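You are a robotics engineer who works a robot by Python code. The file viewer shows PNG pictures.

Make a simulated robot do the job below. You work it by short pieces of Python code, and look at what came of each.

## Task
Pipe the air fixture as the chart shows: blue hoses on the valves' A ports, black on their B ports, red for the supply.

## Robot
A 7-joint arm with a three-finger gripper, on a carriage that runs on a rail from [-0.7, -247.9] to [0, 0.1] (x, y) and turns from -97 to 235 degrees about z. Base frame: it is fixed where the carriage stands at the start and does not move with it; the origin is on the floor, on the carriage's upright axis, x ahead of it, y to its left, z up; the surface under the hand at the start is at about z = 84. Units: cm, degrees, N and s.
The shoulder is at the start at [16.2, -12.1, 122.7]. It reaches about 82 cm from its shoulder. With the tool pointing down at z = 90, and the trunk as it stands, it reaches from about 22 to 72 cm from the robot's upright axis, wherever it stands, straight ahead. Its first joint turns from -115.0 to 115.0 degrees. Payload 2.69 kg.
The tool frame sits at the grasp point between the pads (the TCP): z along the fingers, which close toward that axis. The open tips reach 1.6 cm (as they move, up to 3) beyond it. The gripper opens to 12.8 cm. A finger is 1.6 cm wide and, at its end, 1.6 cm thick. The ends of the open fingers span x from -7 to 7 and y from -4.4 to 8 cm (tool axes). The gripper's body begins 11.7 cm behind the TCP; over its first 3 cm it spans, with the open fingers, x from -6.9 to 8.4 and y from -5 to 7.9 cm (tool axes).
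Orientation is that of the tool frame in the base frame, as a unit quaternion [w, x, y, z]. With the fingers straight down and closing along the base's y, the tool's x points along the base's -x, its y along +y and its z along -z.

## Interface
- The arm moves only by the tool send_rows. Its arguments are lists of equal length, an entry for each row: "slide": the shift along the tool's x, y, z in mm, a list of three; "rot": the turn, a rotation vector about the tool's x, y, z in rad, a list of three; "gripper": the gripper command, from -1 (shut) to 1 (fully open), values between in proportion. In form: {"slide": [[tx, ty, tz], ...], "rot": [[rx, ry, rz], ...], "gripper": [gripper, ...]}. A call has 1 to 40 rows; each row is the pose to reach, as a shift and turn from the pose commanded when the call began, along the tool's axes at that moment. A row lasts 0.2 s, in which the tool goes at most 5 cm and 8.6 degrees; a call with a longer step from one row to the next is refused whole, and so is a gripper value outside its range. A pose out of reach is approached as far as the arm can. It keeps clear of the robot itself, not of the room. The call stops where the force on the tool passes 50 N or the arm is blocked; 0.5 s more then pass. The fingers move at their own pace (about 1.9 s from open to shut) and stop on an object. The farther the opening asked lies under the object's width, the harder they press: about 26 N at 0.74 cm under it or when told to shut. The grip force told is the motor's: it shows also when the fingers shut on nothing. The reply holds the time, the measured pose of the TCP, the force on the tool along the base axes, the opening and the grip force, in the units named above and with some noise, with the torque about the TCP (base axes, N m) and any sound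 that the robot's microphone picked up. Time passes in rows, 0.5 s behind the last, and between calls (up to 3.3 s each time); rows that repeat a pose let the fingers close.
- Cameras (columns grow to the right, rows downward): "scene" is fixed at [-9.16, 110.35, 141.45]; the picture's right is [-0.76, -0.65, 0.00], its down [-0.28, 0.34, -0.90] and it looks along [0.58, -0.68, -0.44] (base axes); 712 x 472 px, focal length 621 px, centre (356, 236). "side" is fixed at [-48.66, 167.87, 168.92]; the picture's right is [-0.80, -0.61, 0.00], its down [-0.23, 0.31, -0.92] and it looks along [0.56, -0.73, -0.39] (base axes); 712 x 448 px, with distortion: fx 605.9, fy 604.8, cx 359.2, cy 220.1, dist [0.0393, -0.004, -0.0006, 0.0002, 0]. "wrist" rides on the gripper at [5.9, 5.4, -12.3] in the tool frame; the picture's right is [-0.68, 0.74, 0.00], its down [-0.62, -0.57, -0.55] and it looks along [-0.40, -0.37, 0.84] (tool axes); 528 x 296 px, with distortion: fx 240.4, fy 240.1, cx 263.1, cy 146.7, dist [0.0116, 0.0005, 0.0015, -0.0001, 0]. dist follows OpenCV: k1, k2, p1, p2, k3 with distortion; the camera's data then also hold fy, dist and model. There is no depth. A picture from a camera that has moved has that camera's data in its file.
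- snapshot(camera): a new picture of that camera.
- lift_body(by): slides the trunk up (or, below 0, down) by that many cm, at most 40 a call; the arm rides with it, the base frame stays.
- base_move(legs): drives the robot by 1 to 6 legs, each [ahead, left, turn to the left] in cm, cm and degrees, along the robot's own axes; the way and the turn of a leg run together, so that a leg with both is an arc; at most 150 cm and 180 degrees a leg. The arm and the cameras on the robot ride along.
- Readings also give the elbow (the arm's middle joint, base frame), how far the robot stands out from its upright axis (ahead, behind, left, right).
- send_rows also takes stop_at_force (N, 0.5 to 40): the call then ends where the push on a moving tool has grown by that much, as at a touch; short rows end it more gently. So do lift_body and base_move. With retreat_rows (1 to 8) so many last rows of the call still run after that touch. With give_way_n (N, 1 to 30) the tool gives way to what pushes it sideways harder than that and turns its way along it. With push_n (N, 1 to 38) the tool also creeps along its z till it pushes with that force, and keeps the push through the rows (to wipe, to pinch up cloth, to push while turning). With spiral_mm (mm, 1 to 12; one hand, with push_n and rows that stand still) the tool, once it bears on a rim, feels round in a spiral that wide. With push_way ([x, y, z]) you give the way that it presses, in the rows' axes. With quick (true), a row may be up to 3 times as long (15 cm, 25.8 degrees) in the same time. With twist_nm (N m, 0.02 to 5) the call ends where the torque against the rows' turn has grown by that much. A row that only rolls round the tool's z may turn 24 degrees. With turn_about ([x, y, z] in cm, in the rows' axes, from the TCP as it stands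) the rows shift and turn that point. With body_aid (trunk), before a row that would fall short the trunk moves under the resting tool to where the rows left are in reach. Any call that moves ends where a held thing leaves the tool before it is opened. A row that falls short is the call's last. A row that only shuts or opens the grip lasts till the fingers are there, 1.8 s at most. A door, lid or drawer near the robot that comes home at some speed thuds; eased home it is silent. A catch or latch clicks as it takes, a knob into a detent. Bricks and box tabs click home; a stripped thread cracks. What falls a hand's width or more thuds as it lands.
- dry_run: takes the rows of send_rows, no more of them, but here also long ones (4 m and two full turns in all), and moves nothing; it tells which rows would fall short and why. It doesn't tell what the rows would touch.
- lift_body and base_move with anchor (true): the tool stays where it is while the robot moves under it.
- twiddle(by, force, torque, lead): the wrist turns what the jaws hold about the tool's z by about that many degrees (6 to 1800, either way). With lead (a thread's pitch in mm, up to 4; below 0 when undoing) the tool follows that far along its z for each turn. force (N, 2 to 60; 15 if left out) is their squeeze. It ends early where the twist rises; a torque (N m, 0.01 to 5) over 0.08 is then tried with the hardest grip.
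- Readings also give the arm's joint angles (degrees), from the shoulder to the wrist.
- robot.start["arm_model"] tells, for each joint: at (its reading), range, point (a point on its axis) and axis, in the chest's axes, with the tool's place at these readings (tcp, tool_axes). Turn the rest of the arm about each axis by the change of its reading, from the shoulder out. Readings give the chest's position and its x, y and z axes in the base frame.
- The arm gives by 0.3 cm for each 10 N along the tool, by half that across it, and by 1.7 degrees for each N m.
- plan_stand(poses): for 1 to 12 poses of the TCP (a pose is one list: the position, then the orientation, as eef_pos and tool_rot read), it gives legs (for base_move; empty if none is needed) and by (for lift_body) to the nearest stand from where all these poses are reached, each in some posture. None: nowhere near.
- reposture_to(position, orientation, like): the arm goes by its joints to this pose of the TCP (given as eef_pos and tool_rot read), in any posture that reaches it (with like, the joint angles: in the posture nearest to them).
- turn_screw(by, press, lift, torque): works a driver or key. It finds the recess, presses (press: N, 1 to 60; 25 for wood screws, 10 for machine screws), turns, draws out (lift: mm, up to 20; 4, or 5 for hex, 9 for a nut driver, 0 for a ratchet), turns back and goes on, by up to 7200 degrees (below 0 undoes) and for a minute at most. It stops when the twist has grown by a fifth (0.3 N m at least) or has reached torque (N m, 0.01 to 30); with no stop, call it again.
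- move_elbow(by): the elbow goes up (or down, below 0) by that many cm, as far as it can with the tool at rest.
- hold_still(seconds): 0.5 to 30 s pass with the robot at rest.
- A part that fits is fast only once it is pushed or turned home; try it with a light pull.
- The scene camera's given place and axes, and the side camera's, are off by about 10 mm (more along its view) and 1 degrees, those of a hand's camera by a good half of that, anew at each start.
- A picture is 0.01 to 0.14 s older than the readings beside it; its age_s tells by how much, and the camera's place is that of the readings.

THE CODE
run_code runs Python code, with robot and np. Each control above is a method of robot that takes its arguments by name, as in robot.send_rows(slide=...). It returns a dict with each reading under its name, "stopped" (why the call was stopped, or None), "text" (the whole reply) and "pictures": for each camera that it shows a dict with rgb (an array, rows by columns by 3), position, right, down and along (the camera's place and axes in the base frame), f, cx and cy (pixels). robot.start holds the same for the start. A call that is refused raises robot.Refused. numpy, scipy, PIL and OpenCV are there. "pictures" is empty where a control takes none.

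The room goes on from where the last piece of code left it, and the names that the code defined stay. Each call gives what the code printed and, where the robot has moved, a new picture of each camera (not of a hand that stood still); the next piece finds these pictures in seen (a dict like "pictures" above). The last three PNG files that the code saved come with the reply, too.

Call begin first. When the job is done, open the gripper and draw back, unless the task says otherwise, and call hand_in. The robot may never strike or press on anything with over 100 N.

Request:
begin()

```text
The code runs in /workdir/runs/start0.
time_s: 0.0
eef_pos: [51.14, -11.77, 120.51]
tool_rot: [0.0, 0.0, 1.0, 0.0]
wrist_force: [-0.1, -0.2, -0.1]
torque: [-0.01, 0.01, -0.01]
width: 12.8
finger_force: 0.1
joint angles: [49.4, -49.7, 16.5, 88.7, -26.2, 89.1, -25.8]
elbow: [27.86, -11.85, 151.25]
trunk travel left (down, up): [-86.4, 12.6]
robot x, y, heading: [-0.15, -0.03, 0.1]
stands out: [59.2, 21.8, 24.0, 268.8]
chest position: [-0.04, -0.1, 124.57]
chest axes: [[1.0, 0.0, 0.0], [0.0, 1.0, 0.0], [0.0, 0.0, 1.0]]
at 0 s; pictures: scene, wrist, side
```

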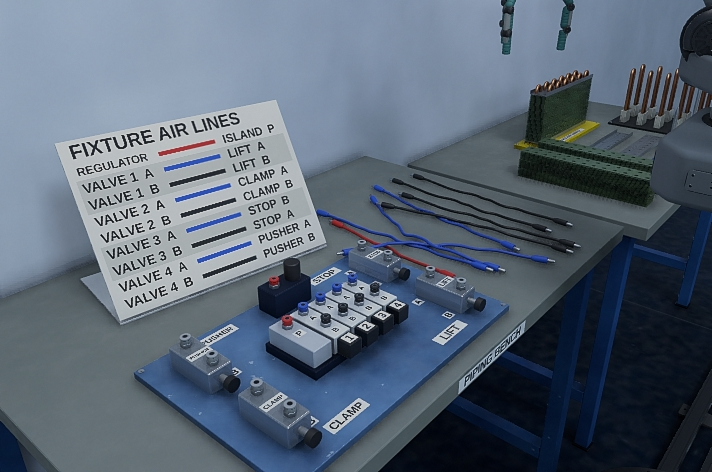

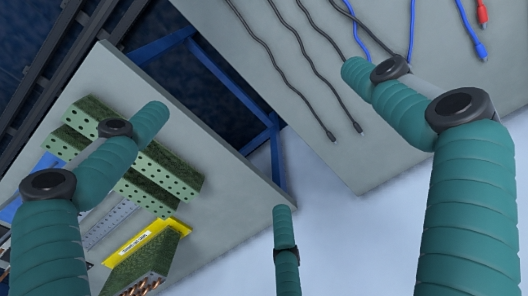

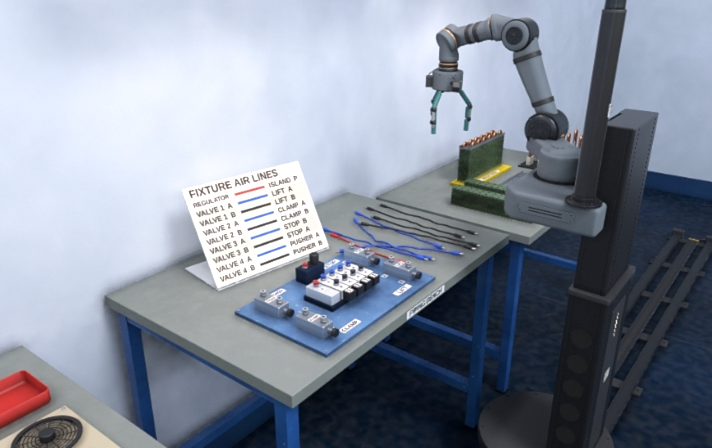

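```python
from PIL import Image
import cv2, json
print(robot.start.keys())
for k,v in robot.start.items():
    if k not in('pictures',): print(k, v)
for k,p in robot.start['pictures'].items():
    print(k,{a:b for a,b in p.items() if a!='rgb'})
im=robot.start['pictures']['scene']['rgb']
Image.fromarray(im[90:330,40:340]).resize((1200,960),Image.LANCZOS).save('a.png')
Image.fromarray(im[230:472,120:520]).resize((1600,968),Image.LANCZOS).save('b.png')
Image.fromarray(im[150:310,300:600]).resize((1500,800),Image.LANCZOS).save('c.png')
print([m for m in dir(robot) if not m.startswith('_')])
```

```text
dict_keys(['stopped', 'text', 'time_s', 'eef_pos', 'tool_rot', 'wrist_force', 'torque', 'width', 'finger_force', 'joint angles', 'elbow', 'trunk travel left (down, up)', 'robot x, y, heading', 'stands out', 'chest position', 'chest axes', 'pictures', 'arm_model'])
stopped None
text time_s: 0.0
eef_pos: [51.14, -11.77, 120.51]
tool_rot: [0.0, 0.0, 1.0, 0.0]
wrist_force: [-0.1, -0.2, -0.1]
torque: [-0.01, 0.01, -0.01]
width: 12.8
finger_force: 0.1
joint angles: [49.4, -49.7, 16.5, 88.7, -26.2, 89.1, -25.8]
elbow: [27.86, -11.85, 151.25]
trunk travel left (down, up): [-86.4, 12.6]
robot x, y, heading: [-0.15, -0.03, 0.1]
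stands out: [59.2, 21.8, 24.0, 268.8]
chest position: [-0.04, -0.1, 124.57]
chest axes: [[1.0, 0.0, 0.0], [0.0, 1.0, 0.0], [0.0, 0.0, 1.0]]
time_s 0.0
eef_pos [51.14, -11.77, 120.51]
tool_rot [0.0, 0.0, 1.0, 0.0]
wrist_force [-0.1, -0.2, -0.1]
torque [-0.01, 0.01, -0.01]
width 12.8
finger_force 0.1
joint angles [49.4, -49.7, 16.5, 88.7, -26.2, 89.1, -25.8]
elbow [27.86, -11.85, 151.25]
trunk travel left (down, up) [-86.4, 12.6]
robot x, y, heading [-0.15, -0.03, 0.1]
stands out [59.2, 21.8, 24.0, 268.8]
chest position [-0.04, -0.1, 124.57]
chest axes [[1.0, 0.0, 0.0], [0.0, 1.0, 0.0], [0.0, 0.0, 1.0]]
arm_model {'at': [49.35, -49.74, 16.49, 88.69, -26.16, 89.07, -25.77], 'range': [[-112.0, 112.0], [-135.0, 135.0], [-18.0, 155.0], [2.0, 147.0], [-164.0, 164.0], [-164.0, 164.0], [-172.0, 172.0]], 'point': [[6.0, 0.0, -10.0], [16.23, -11.91, -2.0], [16.23, -11.91, 0.0], [27.75, -11.83, 26.54], [35.87, -11.78, 27.98], [51.16, -11.68, 23.83], [51.17, -11.67, 16.83]], 'axis': [[0.0, 0.0, -1.0], [0.0, 0.0, -1.0], [-0.0068, 1.0, 0.0], [-0.0068, 1.0, 0.0], [0.9651, 0.0065, -0.2619], [0.3775, 0.7798, -0.4994], [0.0005, 0.0008, -1.0]], 'slides': [False, False, False, False, False, False, False], 'tcp': [51.18, -11.65, -4.17], 'tool_axes': [[-1.0, 0.0009, -0.0005], [0.0009, 1.0, 0.0008], [0.0005, 0.0008, -1.0]]}
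scene {'position': array([ -9.16, 110.35, 141.45]), 'right': array([-0.7622, -0.6474,  0.    ]), 'down': array([-0.2848,  0.3353, -0.898 ]), 'along': array([ 0.5814, -0.6844, -0.44  ]), 'f': 620.9, 'cx': 356.0, 'cy': 236.0, 'age_s': 0.061}
wrist {'position': array([ 45.13,  -6.26, 132.86]), 'right': array([6.776e-01, 7.354e-01, 7.000e-04]), 'down': array([ 0.6151, -0.5672,  0.5478]), 'along': array([ 0.4032, -0.3708, -0.8367]), 'f': 240.4, 'cx': 263.1, 'cy': 146.7, 'fy': 240.1, 'dist': array([ 0.0116,  0.0005,  0.0015, -0.0001,  0.    ]), 'model': 'radial', 'age_s': 0.035}
side {'position': array([-48.66, 167.87, 168.92]), 'right': array([-0.795 , -0.6066,  0.    ]), 'down': array([-0.235 ,  0.3081, -0.9219]), 'along': array([ 0.5592, -0.7329, -0.3875]), 'f': 605.9, 'cx': 359.2, 'cy': 220.1, 'fy': 604.8, 'dist': array([ 0.0393, -0.004 , -0.0006,  0.0002,  0.    ]), 'model': 'radial', 'age_s': 0.056}
['Refused', 'start']
at 0 s; pictures: a.png, b.png, c.png
```

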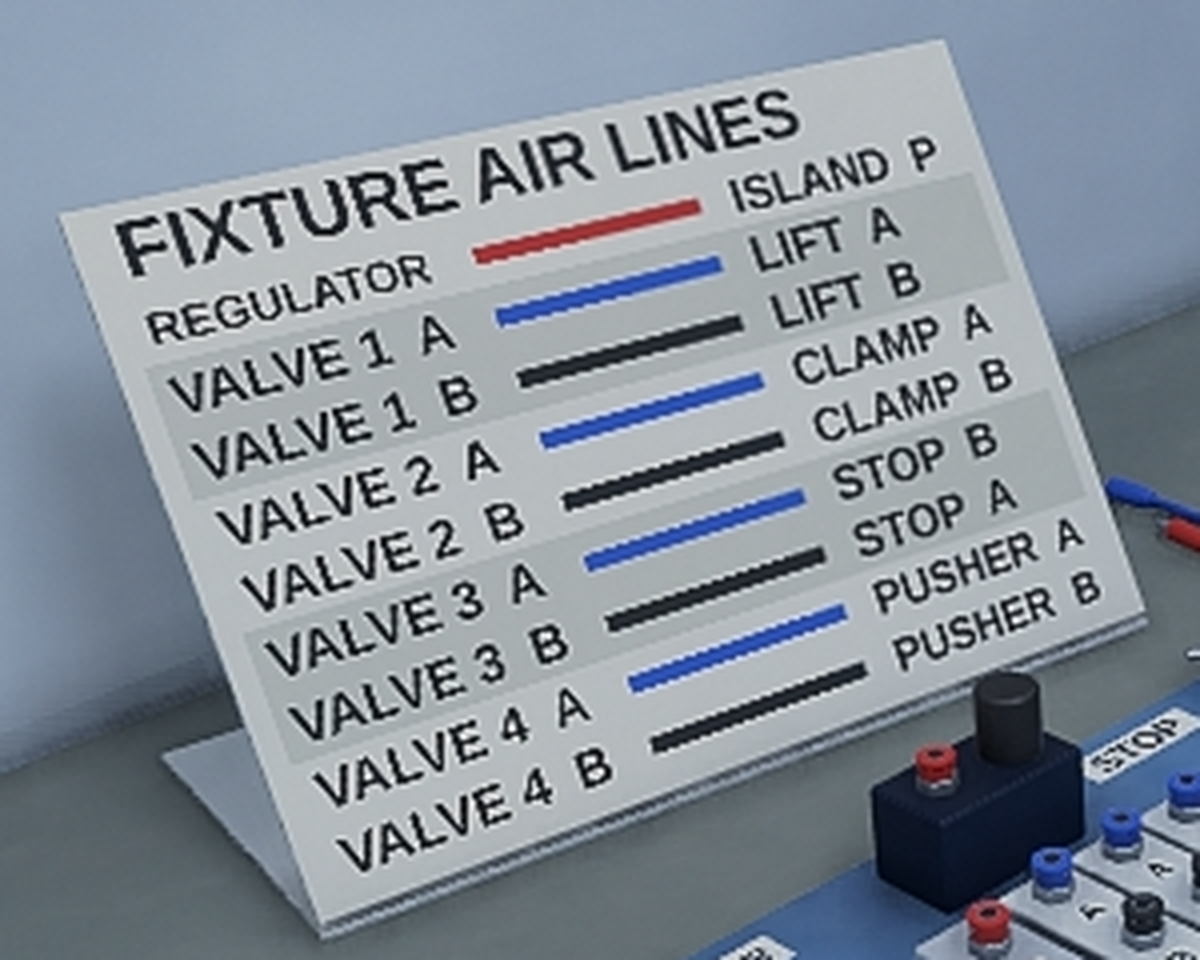

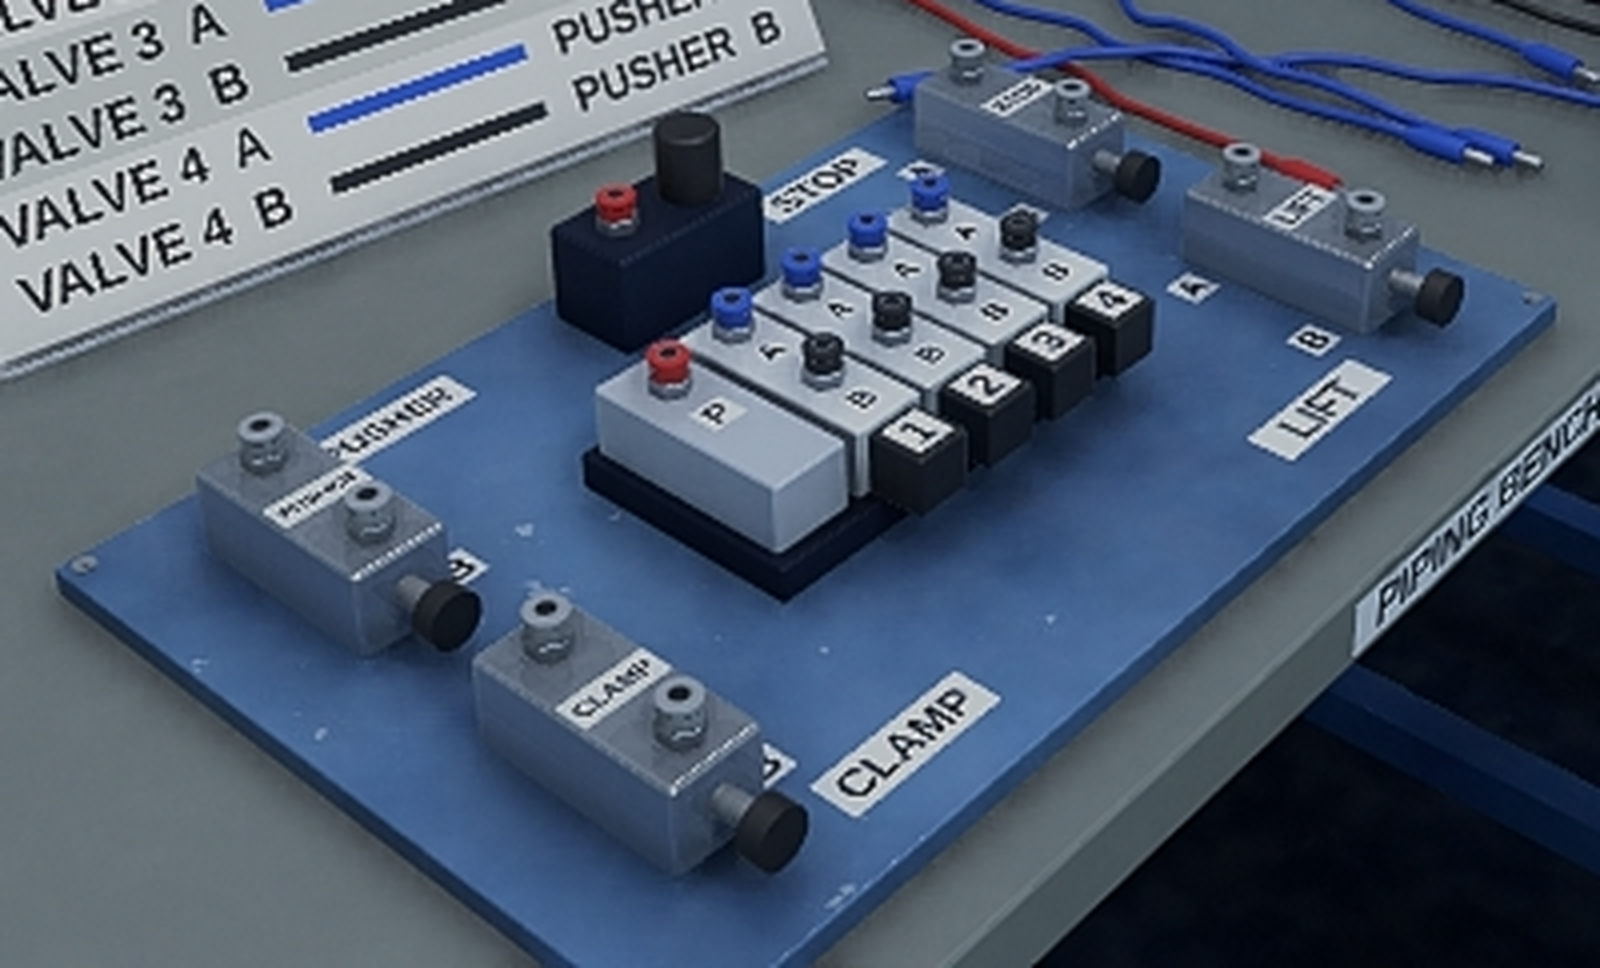

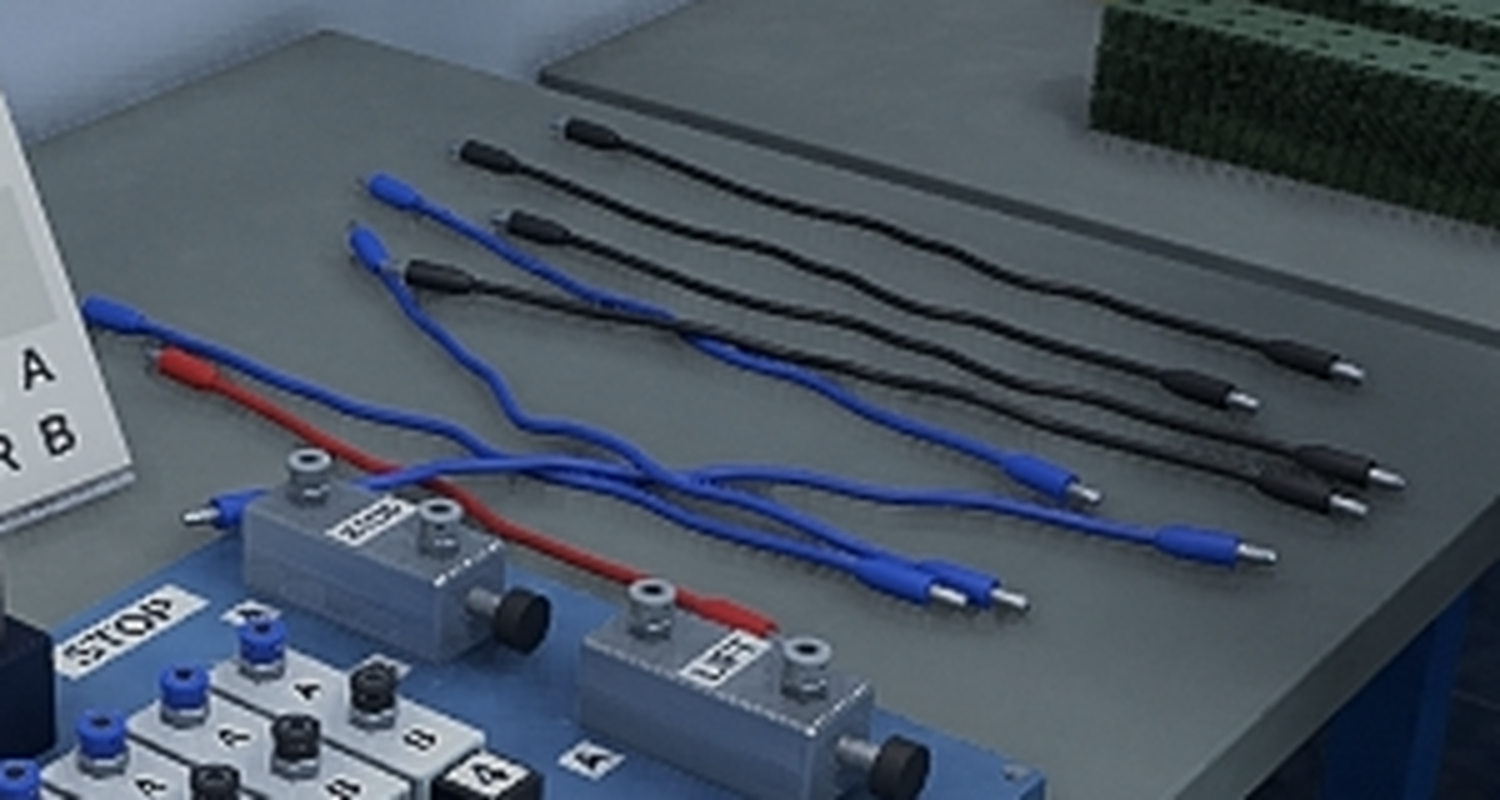

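```python
from scipy.spatial.transform import Rotation as Rot
import time
def q2R(q): return Rot.from_quat([q[1],q[2],q[3],q[0]]).as_matrix()
def R2q(R):
    q=Rot.from_matrix(R).as_quat(); return [q[3],q[0],q[1],q[2]]
def camK(p):
    return np.array([[p['f'],0,p['cx']],[0,p.get('fy',p['f']),p['cy']],[0,0,1.]]), np.array(p.get('dist',np.zeros(5)),float)
def ray(p,u,v):
    K,d=camK(p)
    xy=cv2.undistortPoints(np.array([[[u,v]]],float),K,d)[0,0]
    r=xy[0]*p['right']+xy[1]*p['down']+p['along']
    return np.array(p['position'],float), r/np.linalg.norm(r)
def onz(p,u,v,z):
    o,r=ray(p,u,v); return o+r*(z-o[2])/r[2]
def proj(p,X):
    X=np.atleast_2d(X).astype(float)
    K,d=camK(p)
    Rc=np.array([p['right'],p['down'],p['along']])
    Xc=(X-p['position'])@Rc.T
    return cv2.projectPoints(Xc,np.zeros(3),np.zeros(3),K,d)[0][:,0]
def tri(rays):
    A=np.zeros((3,3));b=np.zeros(3)
    for o,r in rays:
        M=np.eye(3)-np.outer(r,r);A+=M;b+=M@o
    X=np.linalg.solve(A,b)
    return X,[float(np.linalg.norm(np.cross(X-o,r))) for o,r in rays]
np.set_printoptions(precision=2,suppress=True,linewidth=160)
S0=robot.start['pictures']
sc=S0['scene']
def B(u,v): return (120+u/4-0.375,230+v/4-0.375)
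def C(u,v): return (300+u/5-0.4,150+v/5-0.4)
for n,uv,z in [('plate c1',B(58,570),85),('plate c2',B(1555,300),85),('P',B(668,348),91),('reg',B(617,192),92),('1A',B(732,295),91),('4A',B(930,182),91),('1B',B(822,340),91),('4B',B(1018,218),91),
 ('pusherA',B(260,422),90),('pusherB',B(368,494),90),('clampA',B(546,606),90),('clampB',B(680,692),90),('stopA',B(966,46),90),('stopB',B(1072,88),90),('liftA',B(1241,152),90),('liftB',B(1366,198),90),
 ('k1n',C(1360,375),84.5),('k1f',C(555,125),84.5),('red f',C(150,355),84.5),('blue',C(1275,555),84.5),('blue',C(180,517),84.5),('tablecorner',C(328,32),84),('chart bl',(120,324),84),('chart br',(327,245),84)]:
    print(n,onz(sc,*uv,z))
```

```text
plate c1 [60.98 76.71 85.  ]
plate c2 [28.83 25.95 85.  ]
P [47.9  58.82 91.  ]
reg [56.4  53.38 92.  ]
1A [48.67 54.74 91.  ]
4A [48.57 43.38 91.  ]
1B [43.98 54.79 91.  ]
4B [44.01 43.3  91.  ]
pusherA [56.66 70.47 90.  ]
pusherB [50.35 70.62 90.  ]
clampA [41.3  70.62 90.  ]
clampB [35.15 70.67 90.  ]
stopA [56.7  31.35 90.  ]
stopB [50.39 31.5  90.  ]
liftA [41.28 31.51 90.  ]
liftB [35.14 31.42 90.  ]
k1n [ 34.13 -12.74  84.5 ]
k1f [ 78.82 -15.24  84.5 ]
red f [75.49 19.66 84.5 ]
blue [29.92  5.19 84.5 ]
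blue [64.22 30.19 84.5 ]
tablecorner [ 98.34 -20.25  84.  ]
chart bl [74.97 70.77 84.  ]
chart br [68.56 28.01 84.  ]
at 0 s; pictures: none, as the robot has not moved
```

```python
class St: pass
st=St(); st.r=robot.start; st.g=1.0
def upd(r):
    st.r=r
    st.p=np.array(r['eef_pos'],float); st.R=q2R(r['tool_rot'])
    if r.get('pictures'): st.pics=r['pictures']
    return r
upd(robot.start)
def brief(r=None):
    r=r or st.r
    print('pos',np.array(r['eef_pos']),'z',q2R(r['tool_rot'])[:,2],'x',q2R(r['tool_rot'])[:,0],'F',r['wrist_force'],'T',r['torque'],'w',r['width'],'ff',r['finger_force'],'stop',r['stopped'],'J',r['joint angles'])
def rows_for(way,step=2.5,astep=7.0,p0=None,R0=None):
    # way: list of (p,R,g); returns rows relative to the present pose
    p0=st.p if p0 is None else p0; R0=st.R if R0 is None else R0
    sl=[];ro=[];gr=[];pp,RR=p0,R0
    for p,R,g in way:
        p=np.array(p,float)
        rv=Rot.from_matrix(RR.T@R).as_rotvec()
        n=max(1,int(np.ceil(max(np.linalg.norm(p-pp)/step,np.degrees(np.linalg.norm(rv))/astep))))
        for i in range(1,n+1):
            t=i/n; pi=pp+(p-pp)*t; Ri=RR@Rot.from_rotvec(rv*t).as_matrix()
            sl.append((R0.T@(pi-p0)*10).tolist()); ro.append(Rot.from_matrix(R0.T@Ri).as_rotvec().tolist()); gr.append(float(g))
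        pp,RR=p,R
    return dict(slide=sl,rot=ro,gripper=gr)
def grip(g,n=2):
    st.g=g
    return upd(robot.send_rows(slide=[[0,0,0]]*n,rot=[[0,0,0]]*n,gripper=[g]*n))
def snap(c):
    r=robot.snapshot(camera=c); return r['pictures'][c]
def up(im,s=2): return np.array(Image.fromarray(im).resize((int(im.shape[1]*s),int(im.shape[0]*s)),Image.LANCZOS))
def save(im,name): Image.fromarray(im).save(name)
ims=[]
for g in (0,-0.5,-0.8,-1):
    r=grip(g); brief(); ims.append(r['pictures']['wrist']['rgb'] if 'wrist' in r['pictures'] else snap('wrist')['rgb'])
print(r['text'])
save(up(np.vstack([np.hstack(ims[:2]),np.hstack(ims[2:])]),1.6),'a.png')
save(up(r['pictures']['side']['rgb'][0:160,390:560],6),'b.png')
```

```text
pos [ 51.15 -11.74 120.52] z [-0.  0. -1.] x [-1. -0. -0.] F [0.3, -0.6, 0.8] T [0.0, -0.01, -0.03] w 6.37 ff 0.0 stop None J [49.3, -49.7, 16.5, 88.7, -26.1, 89.1, -25.8]
pos [ 51.15 -11.74 120.52] z [-0.  0. -1.] x [-1. -0. -0.] F [-0.4, 0.3, -0.1] T [0.03, 0.01, 0.0] w 3.2 ff 0.0 stop None J [49.3, -49.7, 16.5, 88.7, -26.1, 89.1, -25.8]
pos [ 51.15 -11.74 120.52] z [-0.  0. -1.] x [-1. -0. -0.] F [-0.6, 0.0, 0.6] T [0.01, 0.0, 0.02] w 1.32 ff 0.0 stop None J [49.3, -49.7, 16.5, 88.7, -26.1, 89.1, -25.8]
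pos [ 51.15 -11.74 120.52] z [-0.  0. -1.] x [-1. -0. -0.] F [-0.3, 0.0, 0.0] T [-0.01, 0.0, 0.0] w 0.25 ff 25.7 stop None J [49.3, -49.7, 16.5, 88.7, -26.1, 89.1, -25.8]
time_s: 4.2
eef_pos: [51.15, -11.74, 120.52]
tool_rot: [0.0, -0.001, 1.0, 0.001]
wrist_force: [-0.3, 0.0, 0.0]
mean force: [0.07, 0.15, 0.13]
torque: [-0.01, 0.0, 0.0]
width: 0.25
finger_force: 25.7
joint angles: [49.3, -49.7, 16.5, 88.7, -26.1, 89.1, -25.8]
elbow: [27.86, -11.85, 151.25]
joints allow a turn about the tool's z of: [200.0, -140.0]
trunk travel left (down, up): [-86.4, 12.6]
robot x, y, heading: [-0.15, -0.03, 0.1]
stands out: [58.1, 21.9, 24.0, 268.8]
chest position: [-0.04, -0.1, 124.57]
chest axes: [[1.0, 0.0, 0.0], [0.0, 1.0, 0.0], [0.0, 0.0, 1.0]]
Traceback (most recent call last):
  File "code3", line 38, in <module>
    save(up(r['pictures']['side']['rgb'][0:160,390:560],6),'b.png')
            ~~~~~~~~~~~~~^^^^^^^^
KeyError: 'side'
at 4 s; pictures: scene, wrist, side, a.png
```

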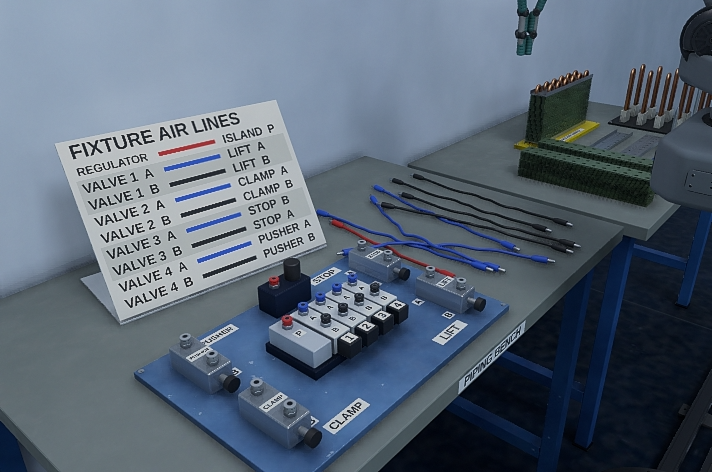

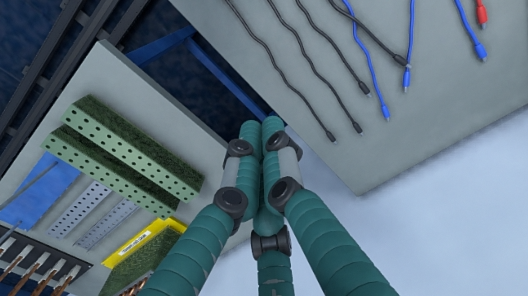

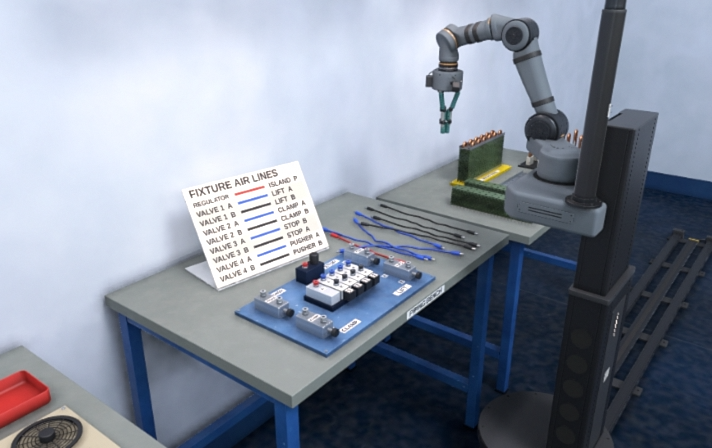

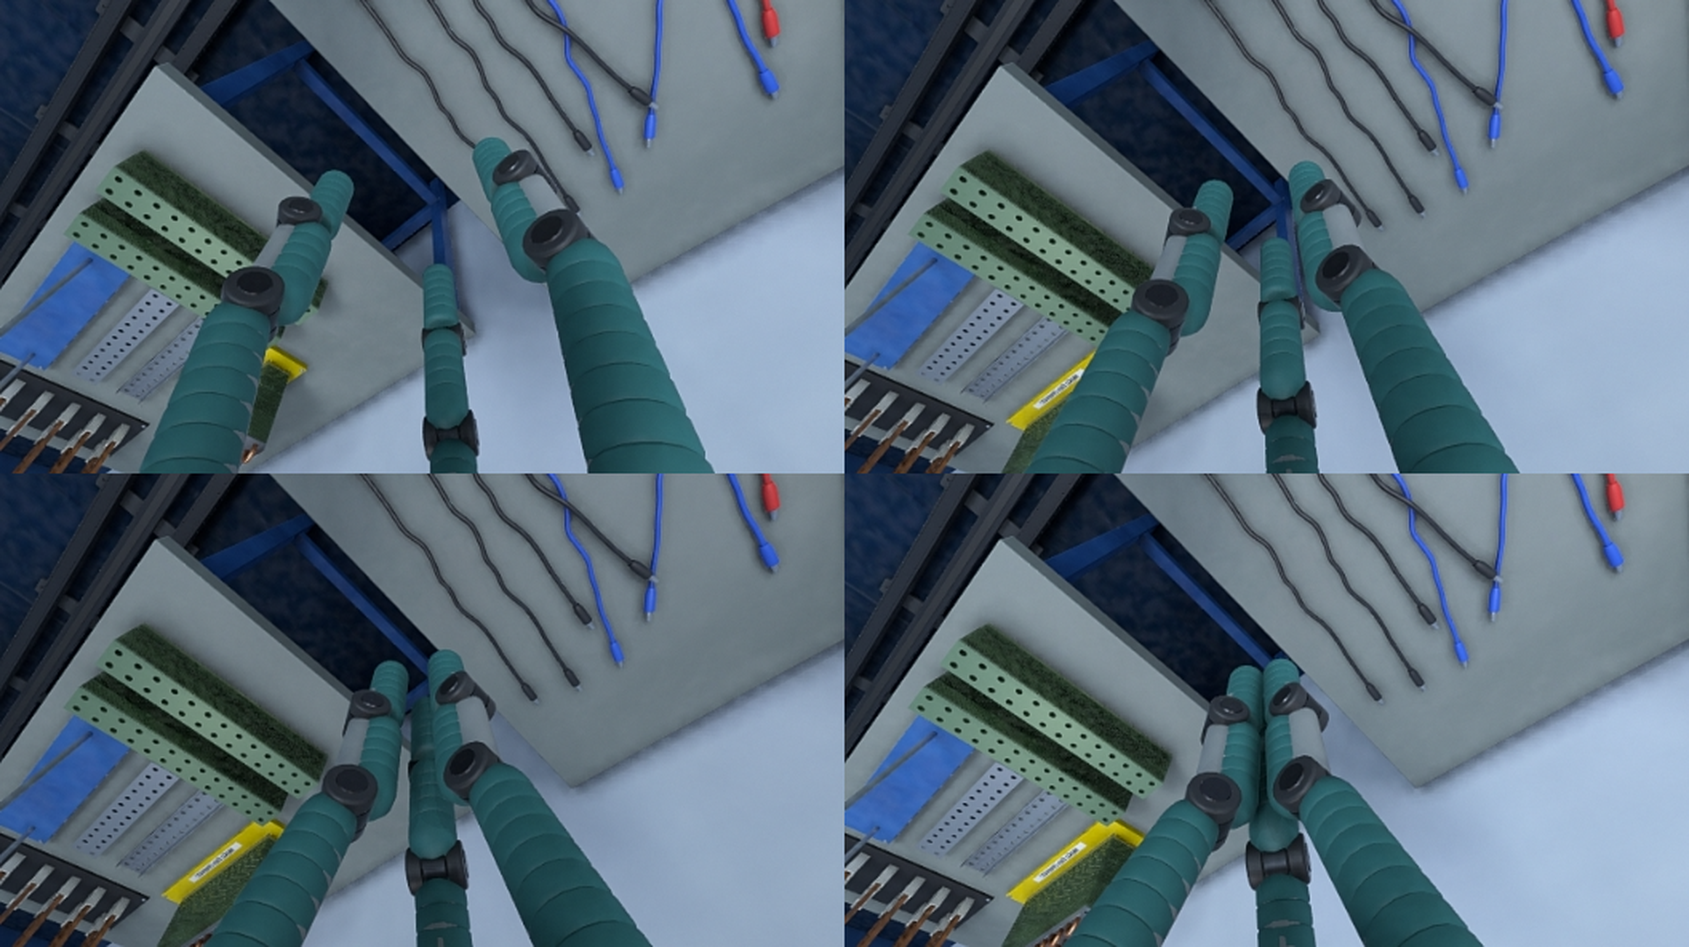

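```python
AM=robot.start['arm_model']
Jat=np.array(AM['at']);Jr=np.array(AM['range']);Jp=np.array(AM['point']);Ja=np.array(AM['axis']);Ja/=np.linalg.norm(Ja,axis=1)[:,None]
T0=np.array(AM['tcp']);TR0=np.array(AM['tool_axes']).T
def rodr(a,t):
    K=np.array([[0,-a[2],a[1]],[a[2],0,-a[0]],[-a[1],a[0],0]]);return np.eye(3)+np.sin(t)*K+(1-np.cos(t))*K@K
def chest():
    return np.array(st.r['chest position']),np.array(st.r['chest axes']).T
def fk(J,full=False):
    cp,cR=chest();R=cR.copy();t=cp.copy();P=[];A=[]
    for i in range(7):
        P.append(R@Jp[i]+t);A.append(R@Ja[i])
        Ri=rodr(Ja[i],np.radians(J[i]-Jat[i]))
        t=t+R@(Jp[i]-Ri@Jp[i]);R=R@Ri
    if full: return R@T0+t,R@TR0,np.array(P),np.array(A)
    return R@T0+t,R@TR0
grip(-0.3)
r=upd(robot.base_move(legs=[[0,0,30]])); print(r['text'])
print(fk(st.r['joint angles']),st.p,st.R)
```

```text
time_s: 7.1
eef_pos: [50.14, 15.91, 120.58]
tool_rot: [0.0, -0.263, 0.965, -0.001]
wrist_force: [1.0, -0.2, 0.5]
torque: [-0.04, 0.03, 0.03]
width: 4.43
finger_force: 0.1
joint angles: [49.2, -49.8, 16.5, 88.6, -26.4, 89.2, -25.7]
elbow: [29.77, 3.64, 150.85]
trunk travel left (down, up): [-86.4, 12.6]
robot x, y, heading: [-0.28, -0.15, 30.7]
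stands out: [58.1, 147.5, 24.5, 237.4]
chest position: [0.04, -0.09, 124.65]
chest axes: [[0.8616, 0.5076, 0.0], [-0.5076, 0.8616, -0.0006], [-0.0003, 0.0006, 1.0]]
(array([ 50.04,  15.92, 120.52]), array([[-0.86, -0.51,  0.  ],
       [-0.51,  0.86, -0.  ],
       [-0.  , -0.  , -1.  ]])) [ 50.14  15.91 120.58] [[-0.86 -0.51  0.  ]
 [-0.51  0.86 -0.  ]
 [ 0.   -0.   -1.  ]]
at 7 s; pictures: scene, wrist, side
```

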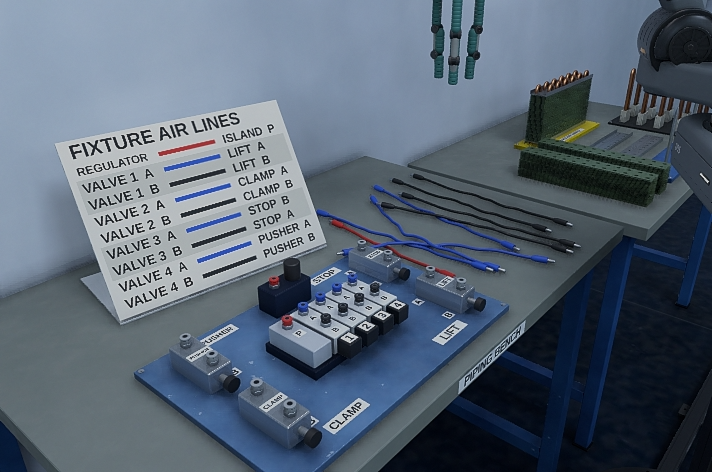

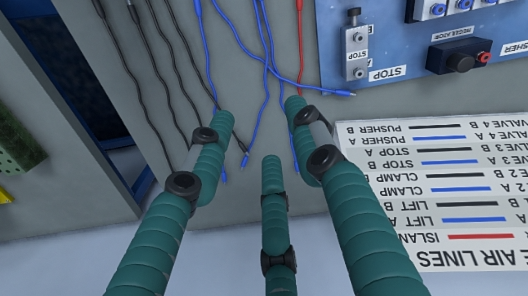

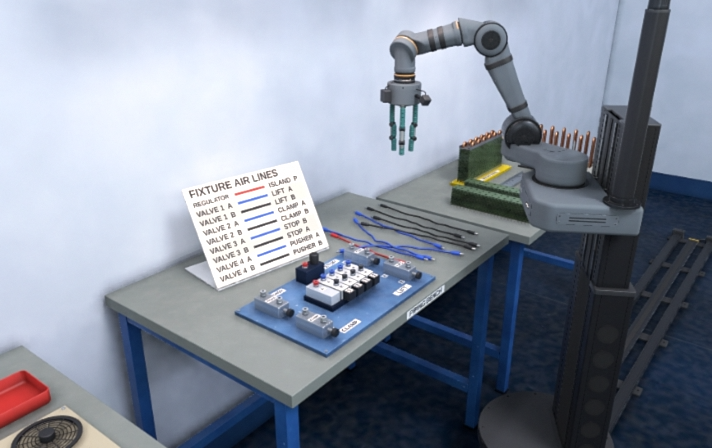

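```python
def Rz(a): return Rot.from_euler('z',a,degrees=True).as_matrix()
def Rax(ax,a): ax=np.array(ax,float); return Rot.from_rotvec(ax/np.linalg.norm(ax)*np.radians(a)).as_matrix()
RD=np.diag([-1.,1,-1])
def go(p=None,R=None,g=None,step=2.5,astep=7.0,hold=1,via=(),check=True,**kw):
    p=st.p if p is None else np.array(p,float); R=st.R if R is None else R
    if g is not None: st.g=g
    way=[(a,b if b is not None else st.R,st.g) for a,b in via]+[(p,R,st.g)]
    rows=rows_for(way,step,astep)
    if len(rows['slide'])+hold>40: raise Exception('too many rows %d'%len(rows['slide']))
    for k in rows: rows[k]+= [rows[k][-1]]*hold
    if check:
        d=robot.dry_run(**rows); st.dry=d
    r=upd(robot.send_rows(**rows,**kw))
    return r
def dry(p,R,via=(),step=2.5,astep=7):
    way=[(a,b,st.g) for a,b in via]+[(p,R,st.g)]
    return robot.dry_run(**rows_for(way,step,astep))
d=dry([44,40,108],Rz(45)@RD); print(d)
d=dry([48,62,108],Rz(45)@RD); print(d['text'])
```

```text
{'stopped': None, 'text': 'every row is in reach', 'every row is in reach': '', 'pictures': {}}
would fall short: row 17, 18, 19, 20 (row 17: the arm is stretched; short by 1.6 cm and 0.0 degrees; no clear posture reaches the last pose from here; it does with the tool turned by [30.0, 0.0, 0.0] degrees about the base axes; with body_aid the robot looks for a place from which the rows are in reach)
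at 7 s; pictures: scene, wrist, side
```

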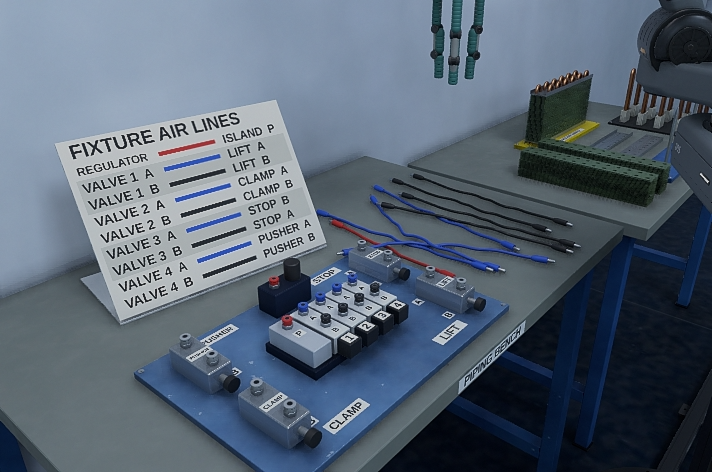

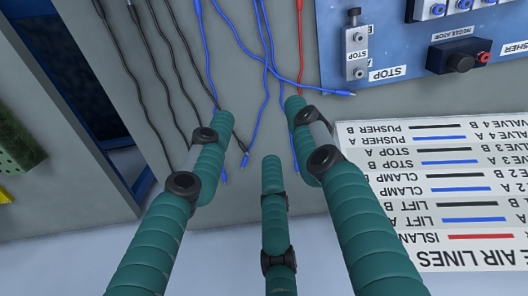

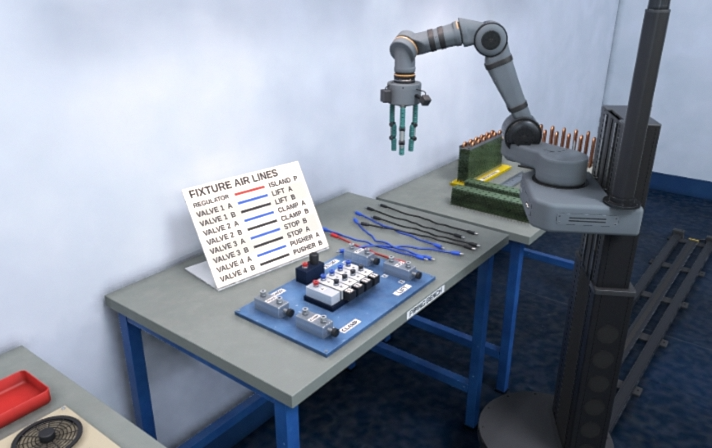

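```python
def go(p=None,R=None,g=None,step=2.5,astep=7.0,hold=1,via=(),check=True,**kw):
    p=st.p if p is None else np.array(p,float); R=st.R if R is None else R
    if g is not None: st.g=g
    way=[(a,b if b is not None else st.R,st.g) for a,b in via]+[(p,R,st.g)]
    rows=rows_for(way,step,astep)
    if len(rows['slide'])+hold>40: raise Exception('too many rows %d'%len(rows['slide']))
    if check:
        d=robot.dry_run(**rows)
        if 'every row is in reach' not in d['text']: raise Exception('DRY: '+d['text'])
    for k in rows: rows[k]+= [rows[k][-1]]*hold
    r=upd(robot.send_rows(**rows,**kw))
    if r['stopped']: print('STOPPED',r['stopped'])
    return r
V=[]
def view():
    r=robot.snapshot(camera='wrist'); p=r['pictures']['wrist']
    v=dict(pic=p,p=st.p.copy(),R=st.R.copy(),J=st.r['joint angles']); V.append(v); return v
print(robot.snapshot(camera='wrist').keys())
vs=[]
for p,a in [([46,32,106],45),([44,45,102],45),([42,56,102],80),([42,54,102],10)]:
    go(p,Rz(a)@RD,g=1,hold=2); brief(); vs.append(view())
ims=[v['pic']['rgb'] for v in vs]
save(up(np.vstack([np.hstack(ims[:2]),np.hstack(ims[2:])]),1.8),'a.png')
```

```text
dict_keys(['stopped', 'text', 'taken', 'pictures'])
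pos [ 45.82  31.83 105.93] z [ 0.  0. -1.] x [-0.71 -0.7  -0.  ] F [-0.7, 0.4, 0.1] T [0.01, -0.02, -0.01] w 12.76 ff 0.0 stop None J [38.0, -58.7, 35.7, 93.6, -16.0, 59.2, -9.4]
pos [ 44.07  44.94 101.99] z [-0.  0. -1.] x [-0.7  -0.71 -0.  ] F [-0.5, -0.2, 0.0] T [-0.02, 0.01, 0.02] w 12.76 ff 0.1 stop None J [20.8, -49.7, 50.9, 72.0, -18.3, 66.9, -4.1]
pos [ 42.1   56.15 101.96] z [-0. -0. -1.] x [-0.17 -0.99  0.  ] F [0.2, -1.3, -0.6] T [0.01, 0.03, 0.02] w 12.76 ff 0.1 stop None J [-3.2, -28.3, 63.5, 45.1, -24.5, 84.8, -42.7]
pos [ 41.78  53.97 102.03] z [ 0. -0. -1.] x [-0.99 -0.17  0.  ] F [-0.1, 0.0, -0.2] T [0.0, 0.06, -0.02] w 12.76 ff 0.1 stop None J [4.0, -36.4, 60.5, 51.9, -22.9, 80.1, 30.6]
at 16 s; pictures: scene, wrist, side, a.png
```

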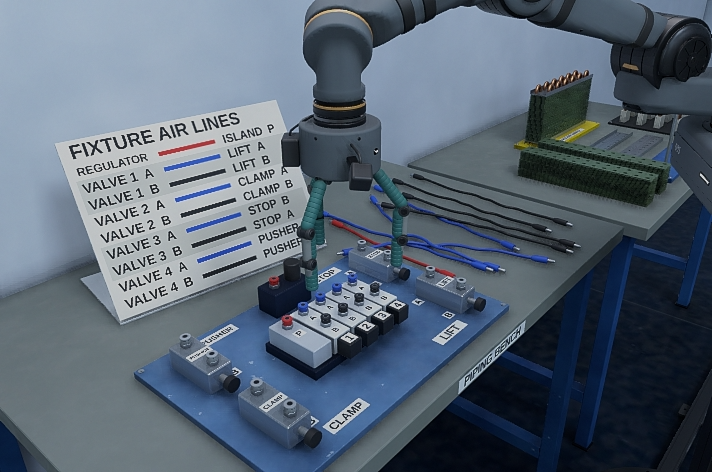

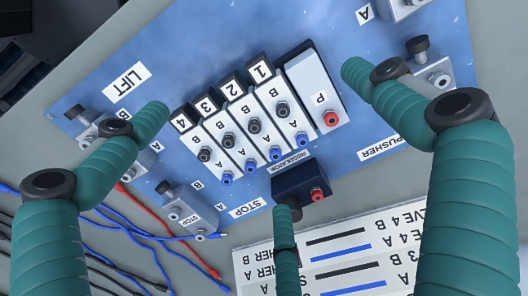

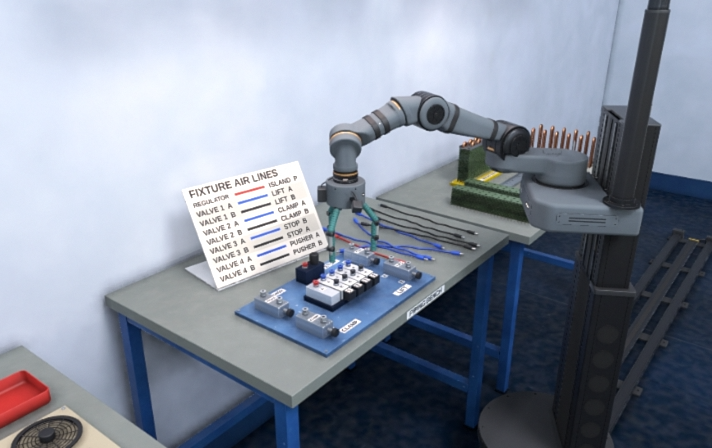

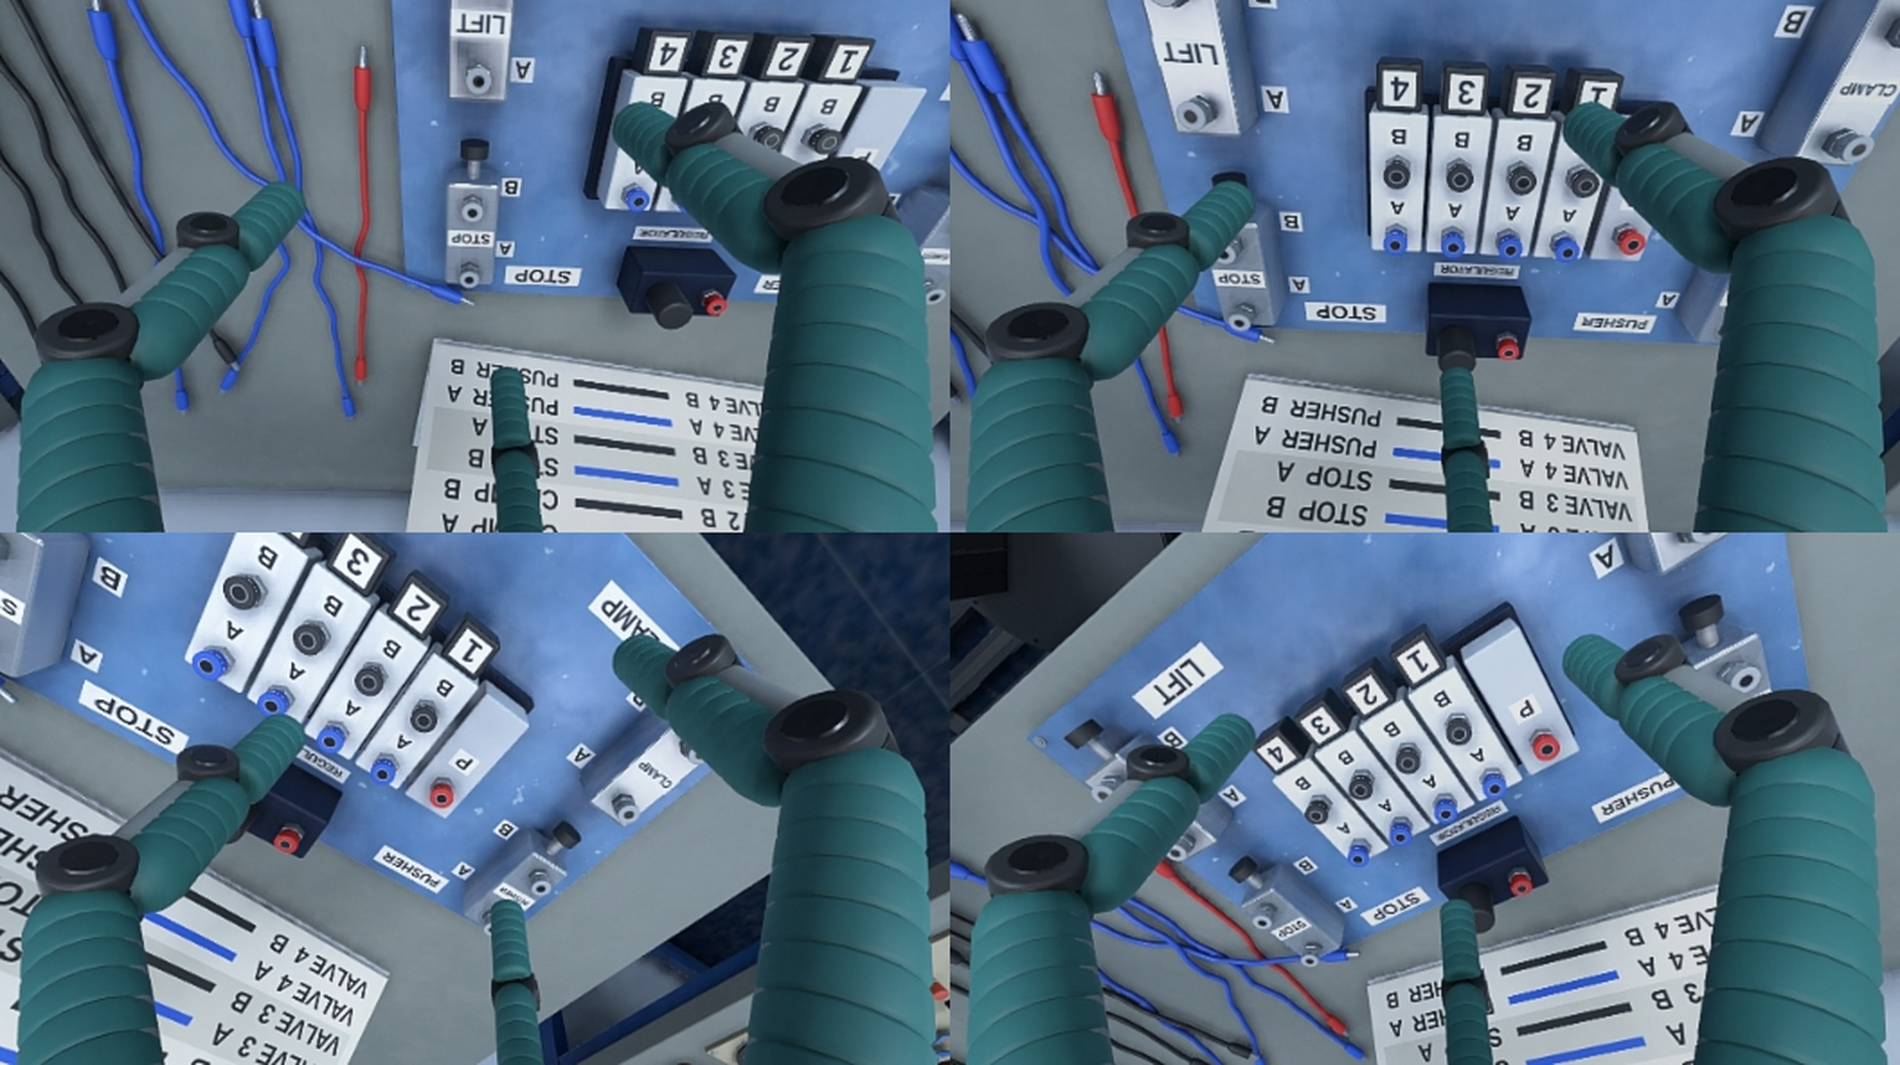

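```python
def lean(az,t,roll):
    # tool leaning by t degrees from straight down, pointing toward azimuth az; yaw 'roll' applied first
    a=np.radians(az); return Rax([np.sin(a),-np.cos(a),0],t)@Rz(roll)@RD
print(lean(0,30,0)[:,2])
vs=[]
for p,R in [([36,66,98],lean(60,20,45)),([48,68,98],lean(55,30,60)),([50,67,98],lean(55,30,110)),([46,56,98],lean(50,20,130)),([44,49,98],lean(50,0,170)),([44,47,98],lean(50,0,200))]:
    try:
        go(p,R,g=1,hold=2); brief(); vs.append(view())
    except Exception as e: print(e)
ims=[v['pic']['rgb'] for v in vs]
while len(ims)<6: ims.append(ims[0]*0)
save(up(np.vstack([np.hstack(ims[:2]),np.hstack(ims[2:4]),np.hstack(ims[4:])]),1.6),'a.png')
for i in range(3):
    r=upd(robot.hold_still(seconds=0.5)); print(r['eef_pos'],r['tool_rot'],r['joint angles'],r['wrist_force'],r.get('mean force'),r['chest position'])
```

```text
[ 0.5   0.   -0.87]
pos [36.04 66.02 98.06] z [ 0.17  0.3  -0.94] x [-0.67 -0.66 -0.34] F [0.5, 0.4, -0.1] T [0.03, 0.02, -0.02] w 12.76 ff 0.1 stop None J [7.7, -54.0, 67.0, 51.9, -21.3, 48.5, 24.2]
pos [48.03 67.92 97.99] z [ 0.28  0.41 -0.87] x [-0.43 -0.76 -0.5 ] F [-0.6, -0.5, -0.8] T [-0.04, 0.01, 0.01] w 12.76 ff 0.1 stop None J [3.7, -38.9, 73.8, 41.8, -19.4, 41.1, 1.0]
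pos [49.92 66.97 97.9 ] z [ 0.29  0.4  -0.87] x [ 0.39 -0.88 -0.28] F [0.2, -0.1, 0.2] T [0.0, -0.01, -0.01] w 12.76 ff 0.0 stop None J [2.8, -35.9, 73.0, 44.0, -18.6, 39.2, -50.7]
pos [45.92 56.18 97.85] z [ 0.22  0.27 -0.94] x [ 0.65 -0.76 -0.06] F [-0.9, -1.1, -0.1] T [-0.03, 0.05, -0.02] w 12.76 ff 0.1 stop None J [21.1, -56.7, 60.6, 67.5, -19.8, 38.2, -66.1]
pos [43.95 49.03 98.24] z [-0.  0. -1.] x [ 0.99 -0.17 -0.  ] F [0.5, -0.4, 0.4] T [0.01, -0.03, 0.03] w 12.76 ff 0.0 stop None J [13.4, -42.8, 59.5, 64.7, -17.4, 65.2, -128.2]
pos [44.16 46.82 97.95] z [-0. -0. -1.] x [ 0.94  0.34 -0.  ] F [-0.3, 0.2, -0.2] T [-0.01, -0.04, -0.03] w 12.76 ff 0.0 stop None J [16.7, -45.7, 57.6, 69.8, -16.7, 61.9, -157.1]
[44.17, 46.83, 97.95] [0.002, 0.985, 0.172, -0.001] [16.7, -45.7, 57.7, 69.7, -16.8, 61.9, -156.9] [-0.2, 0.0, 0.1] [0.21, -0.16, 0.17] [-0.0, -0.2, 124.95]
[44.17, 46.82, 97.96] [0.002, 0.985, 0.171, -0.001] [16.7, -45.7, 57.7, 69.7, -16.8, 61.9, -156.9] [1.2, 1.1, 0.4] [-0.52, -0.21, -0.29] [-0.0, -0.21, 124.95]
[44.17, 46.82, 97.96] [0.002, 0.985, 0.171, -0.001] [16.7, -45.7, 57.7, 69.7, -16.8, 61.9, -156.9] [-0.2, 0.2, 0.3] [-0.04, 0.09, -0.3] [-0.0, -0.21, 124.95]
at 27 s; pictures: scene, wrist, side, a.png
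```

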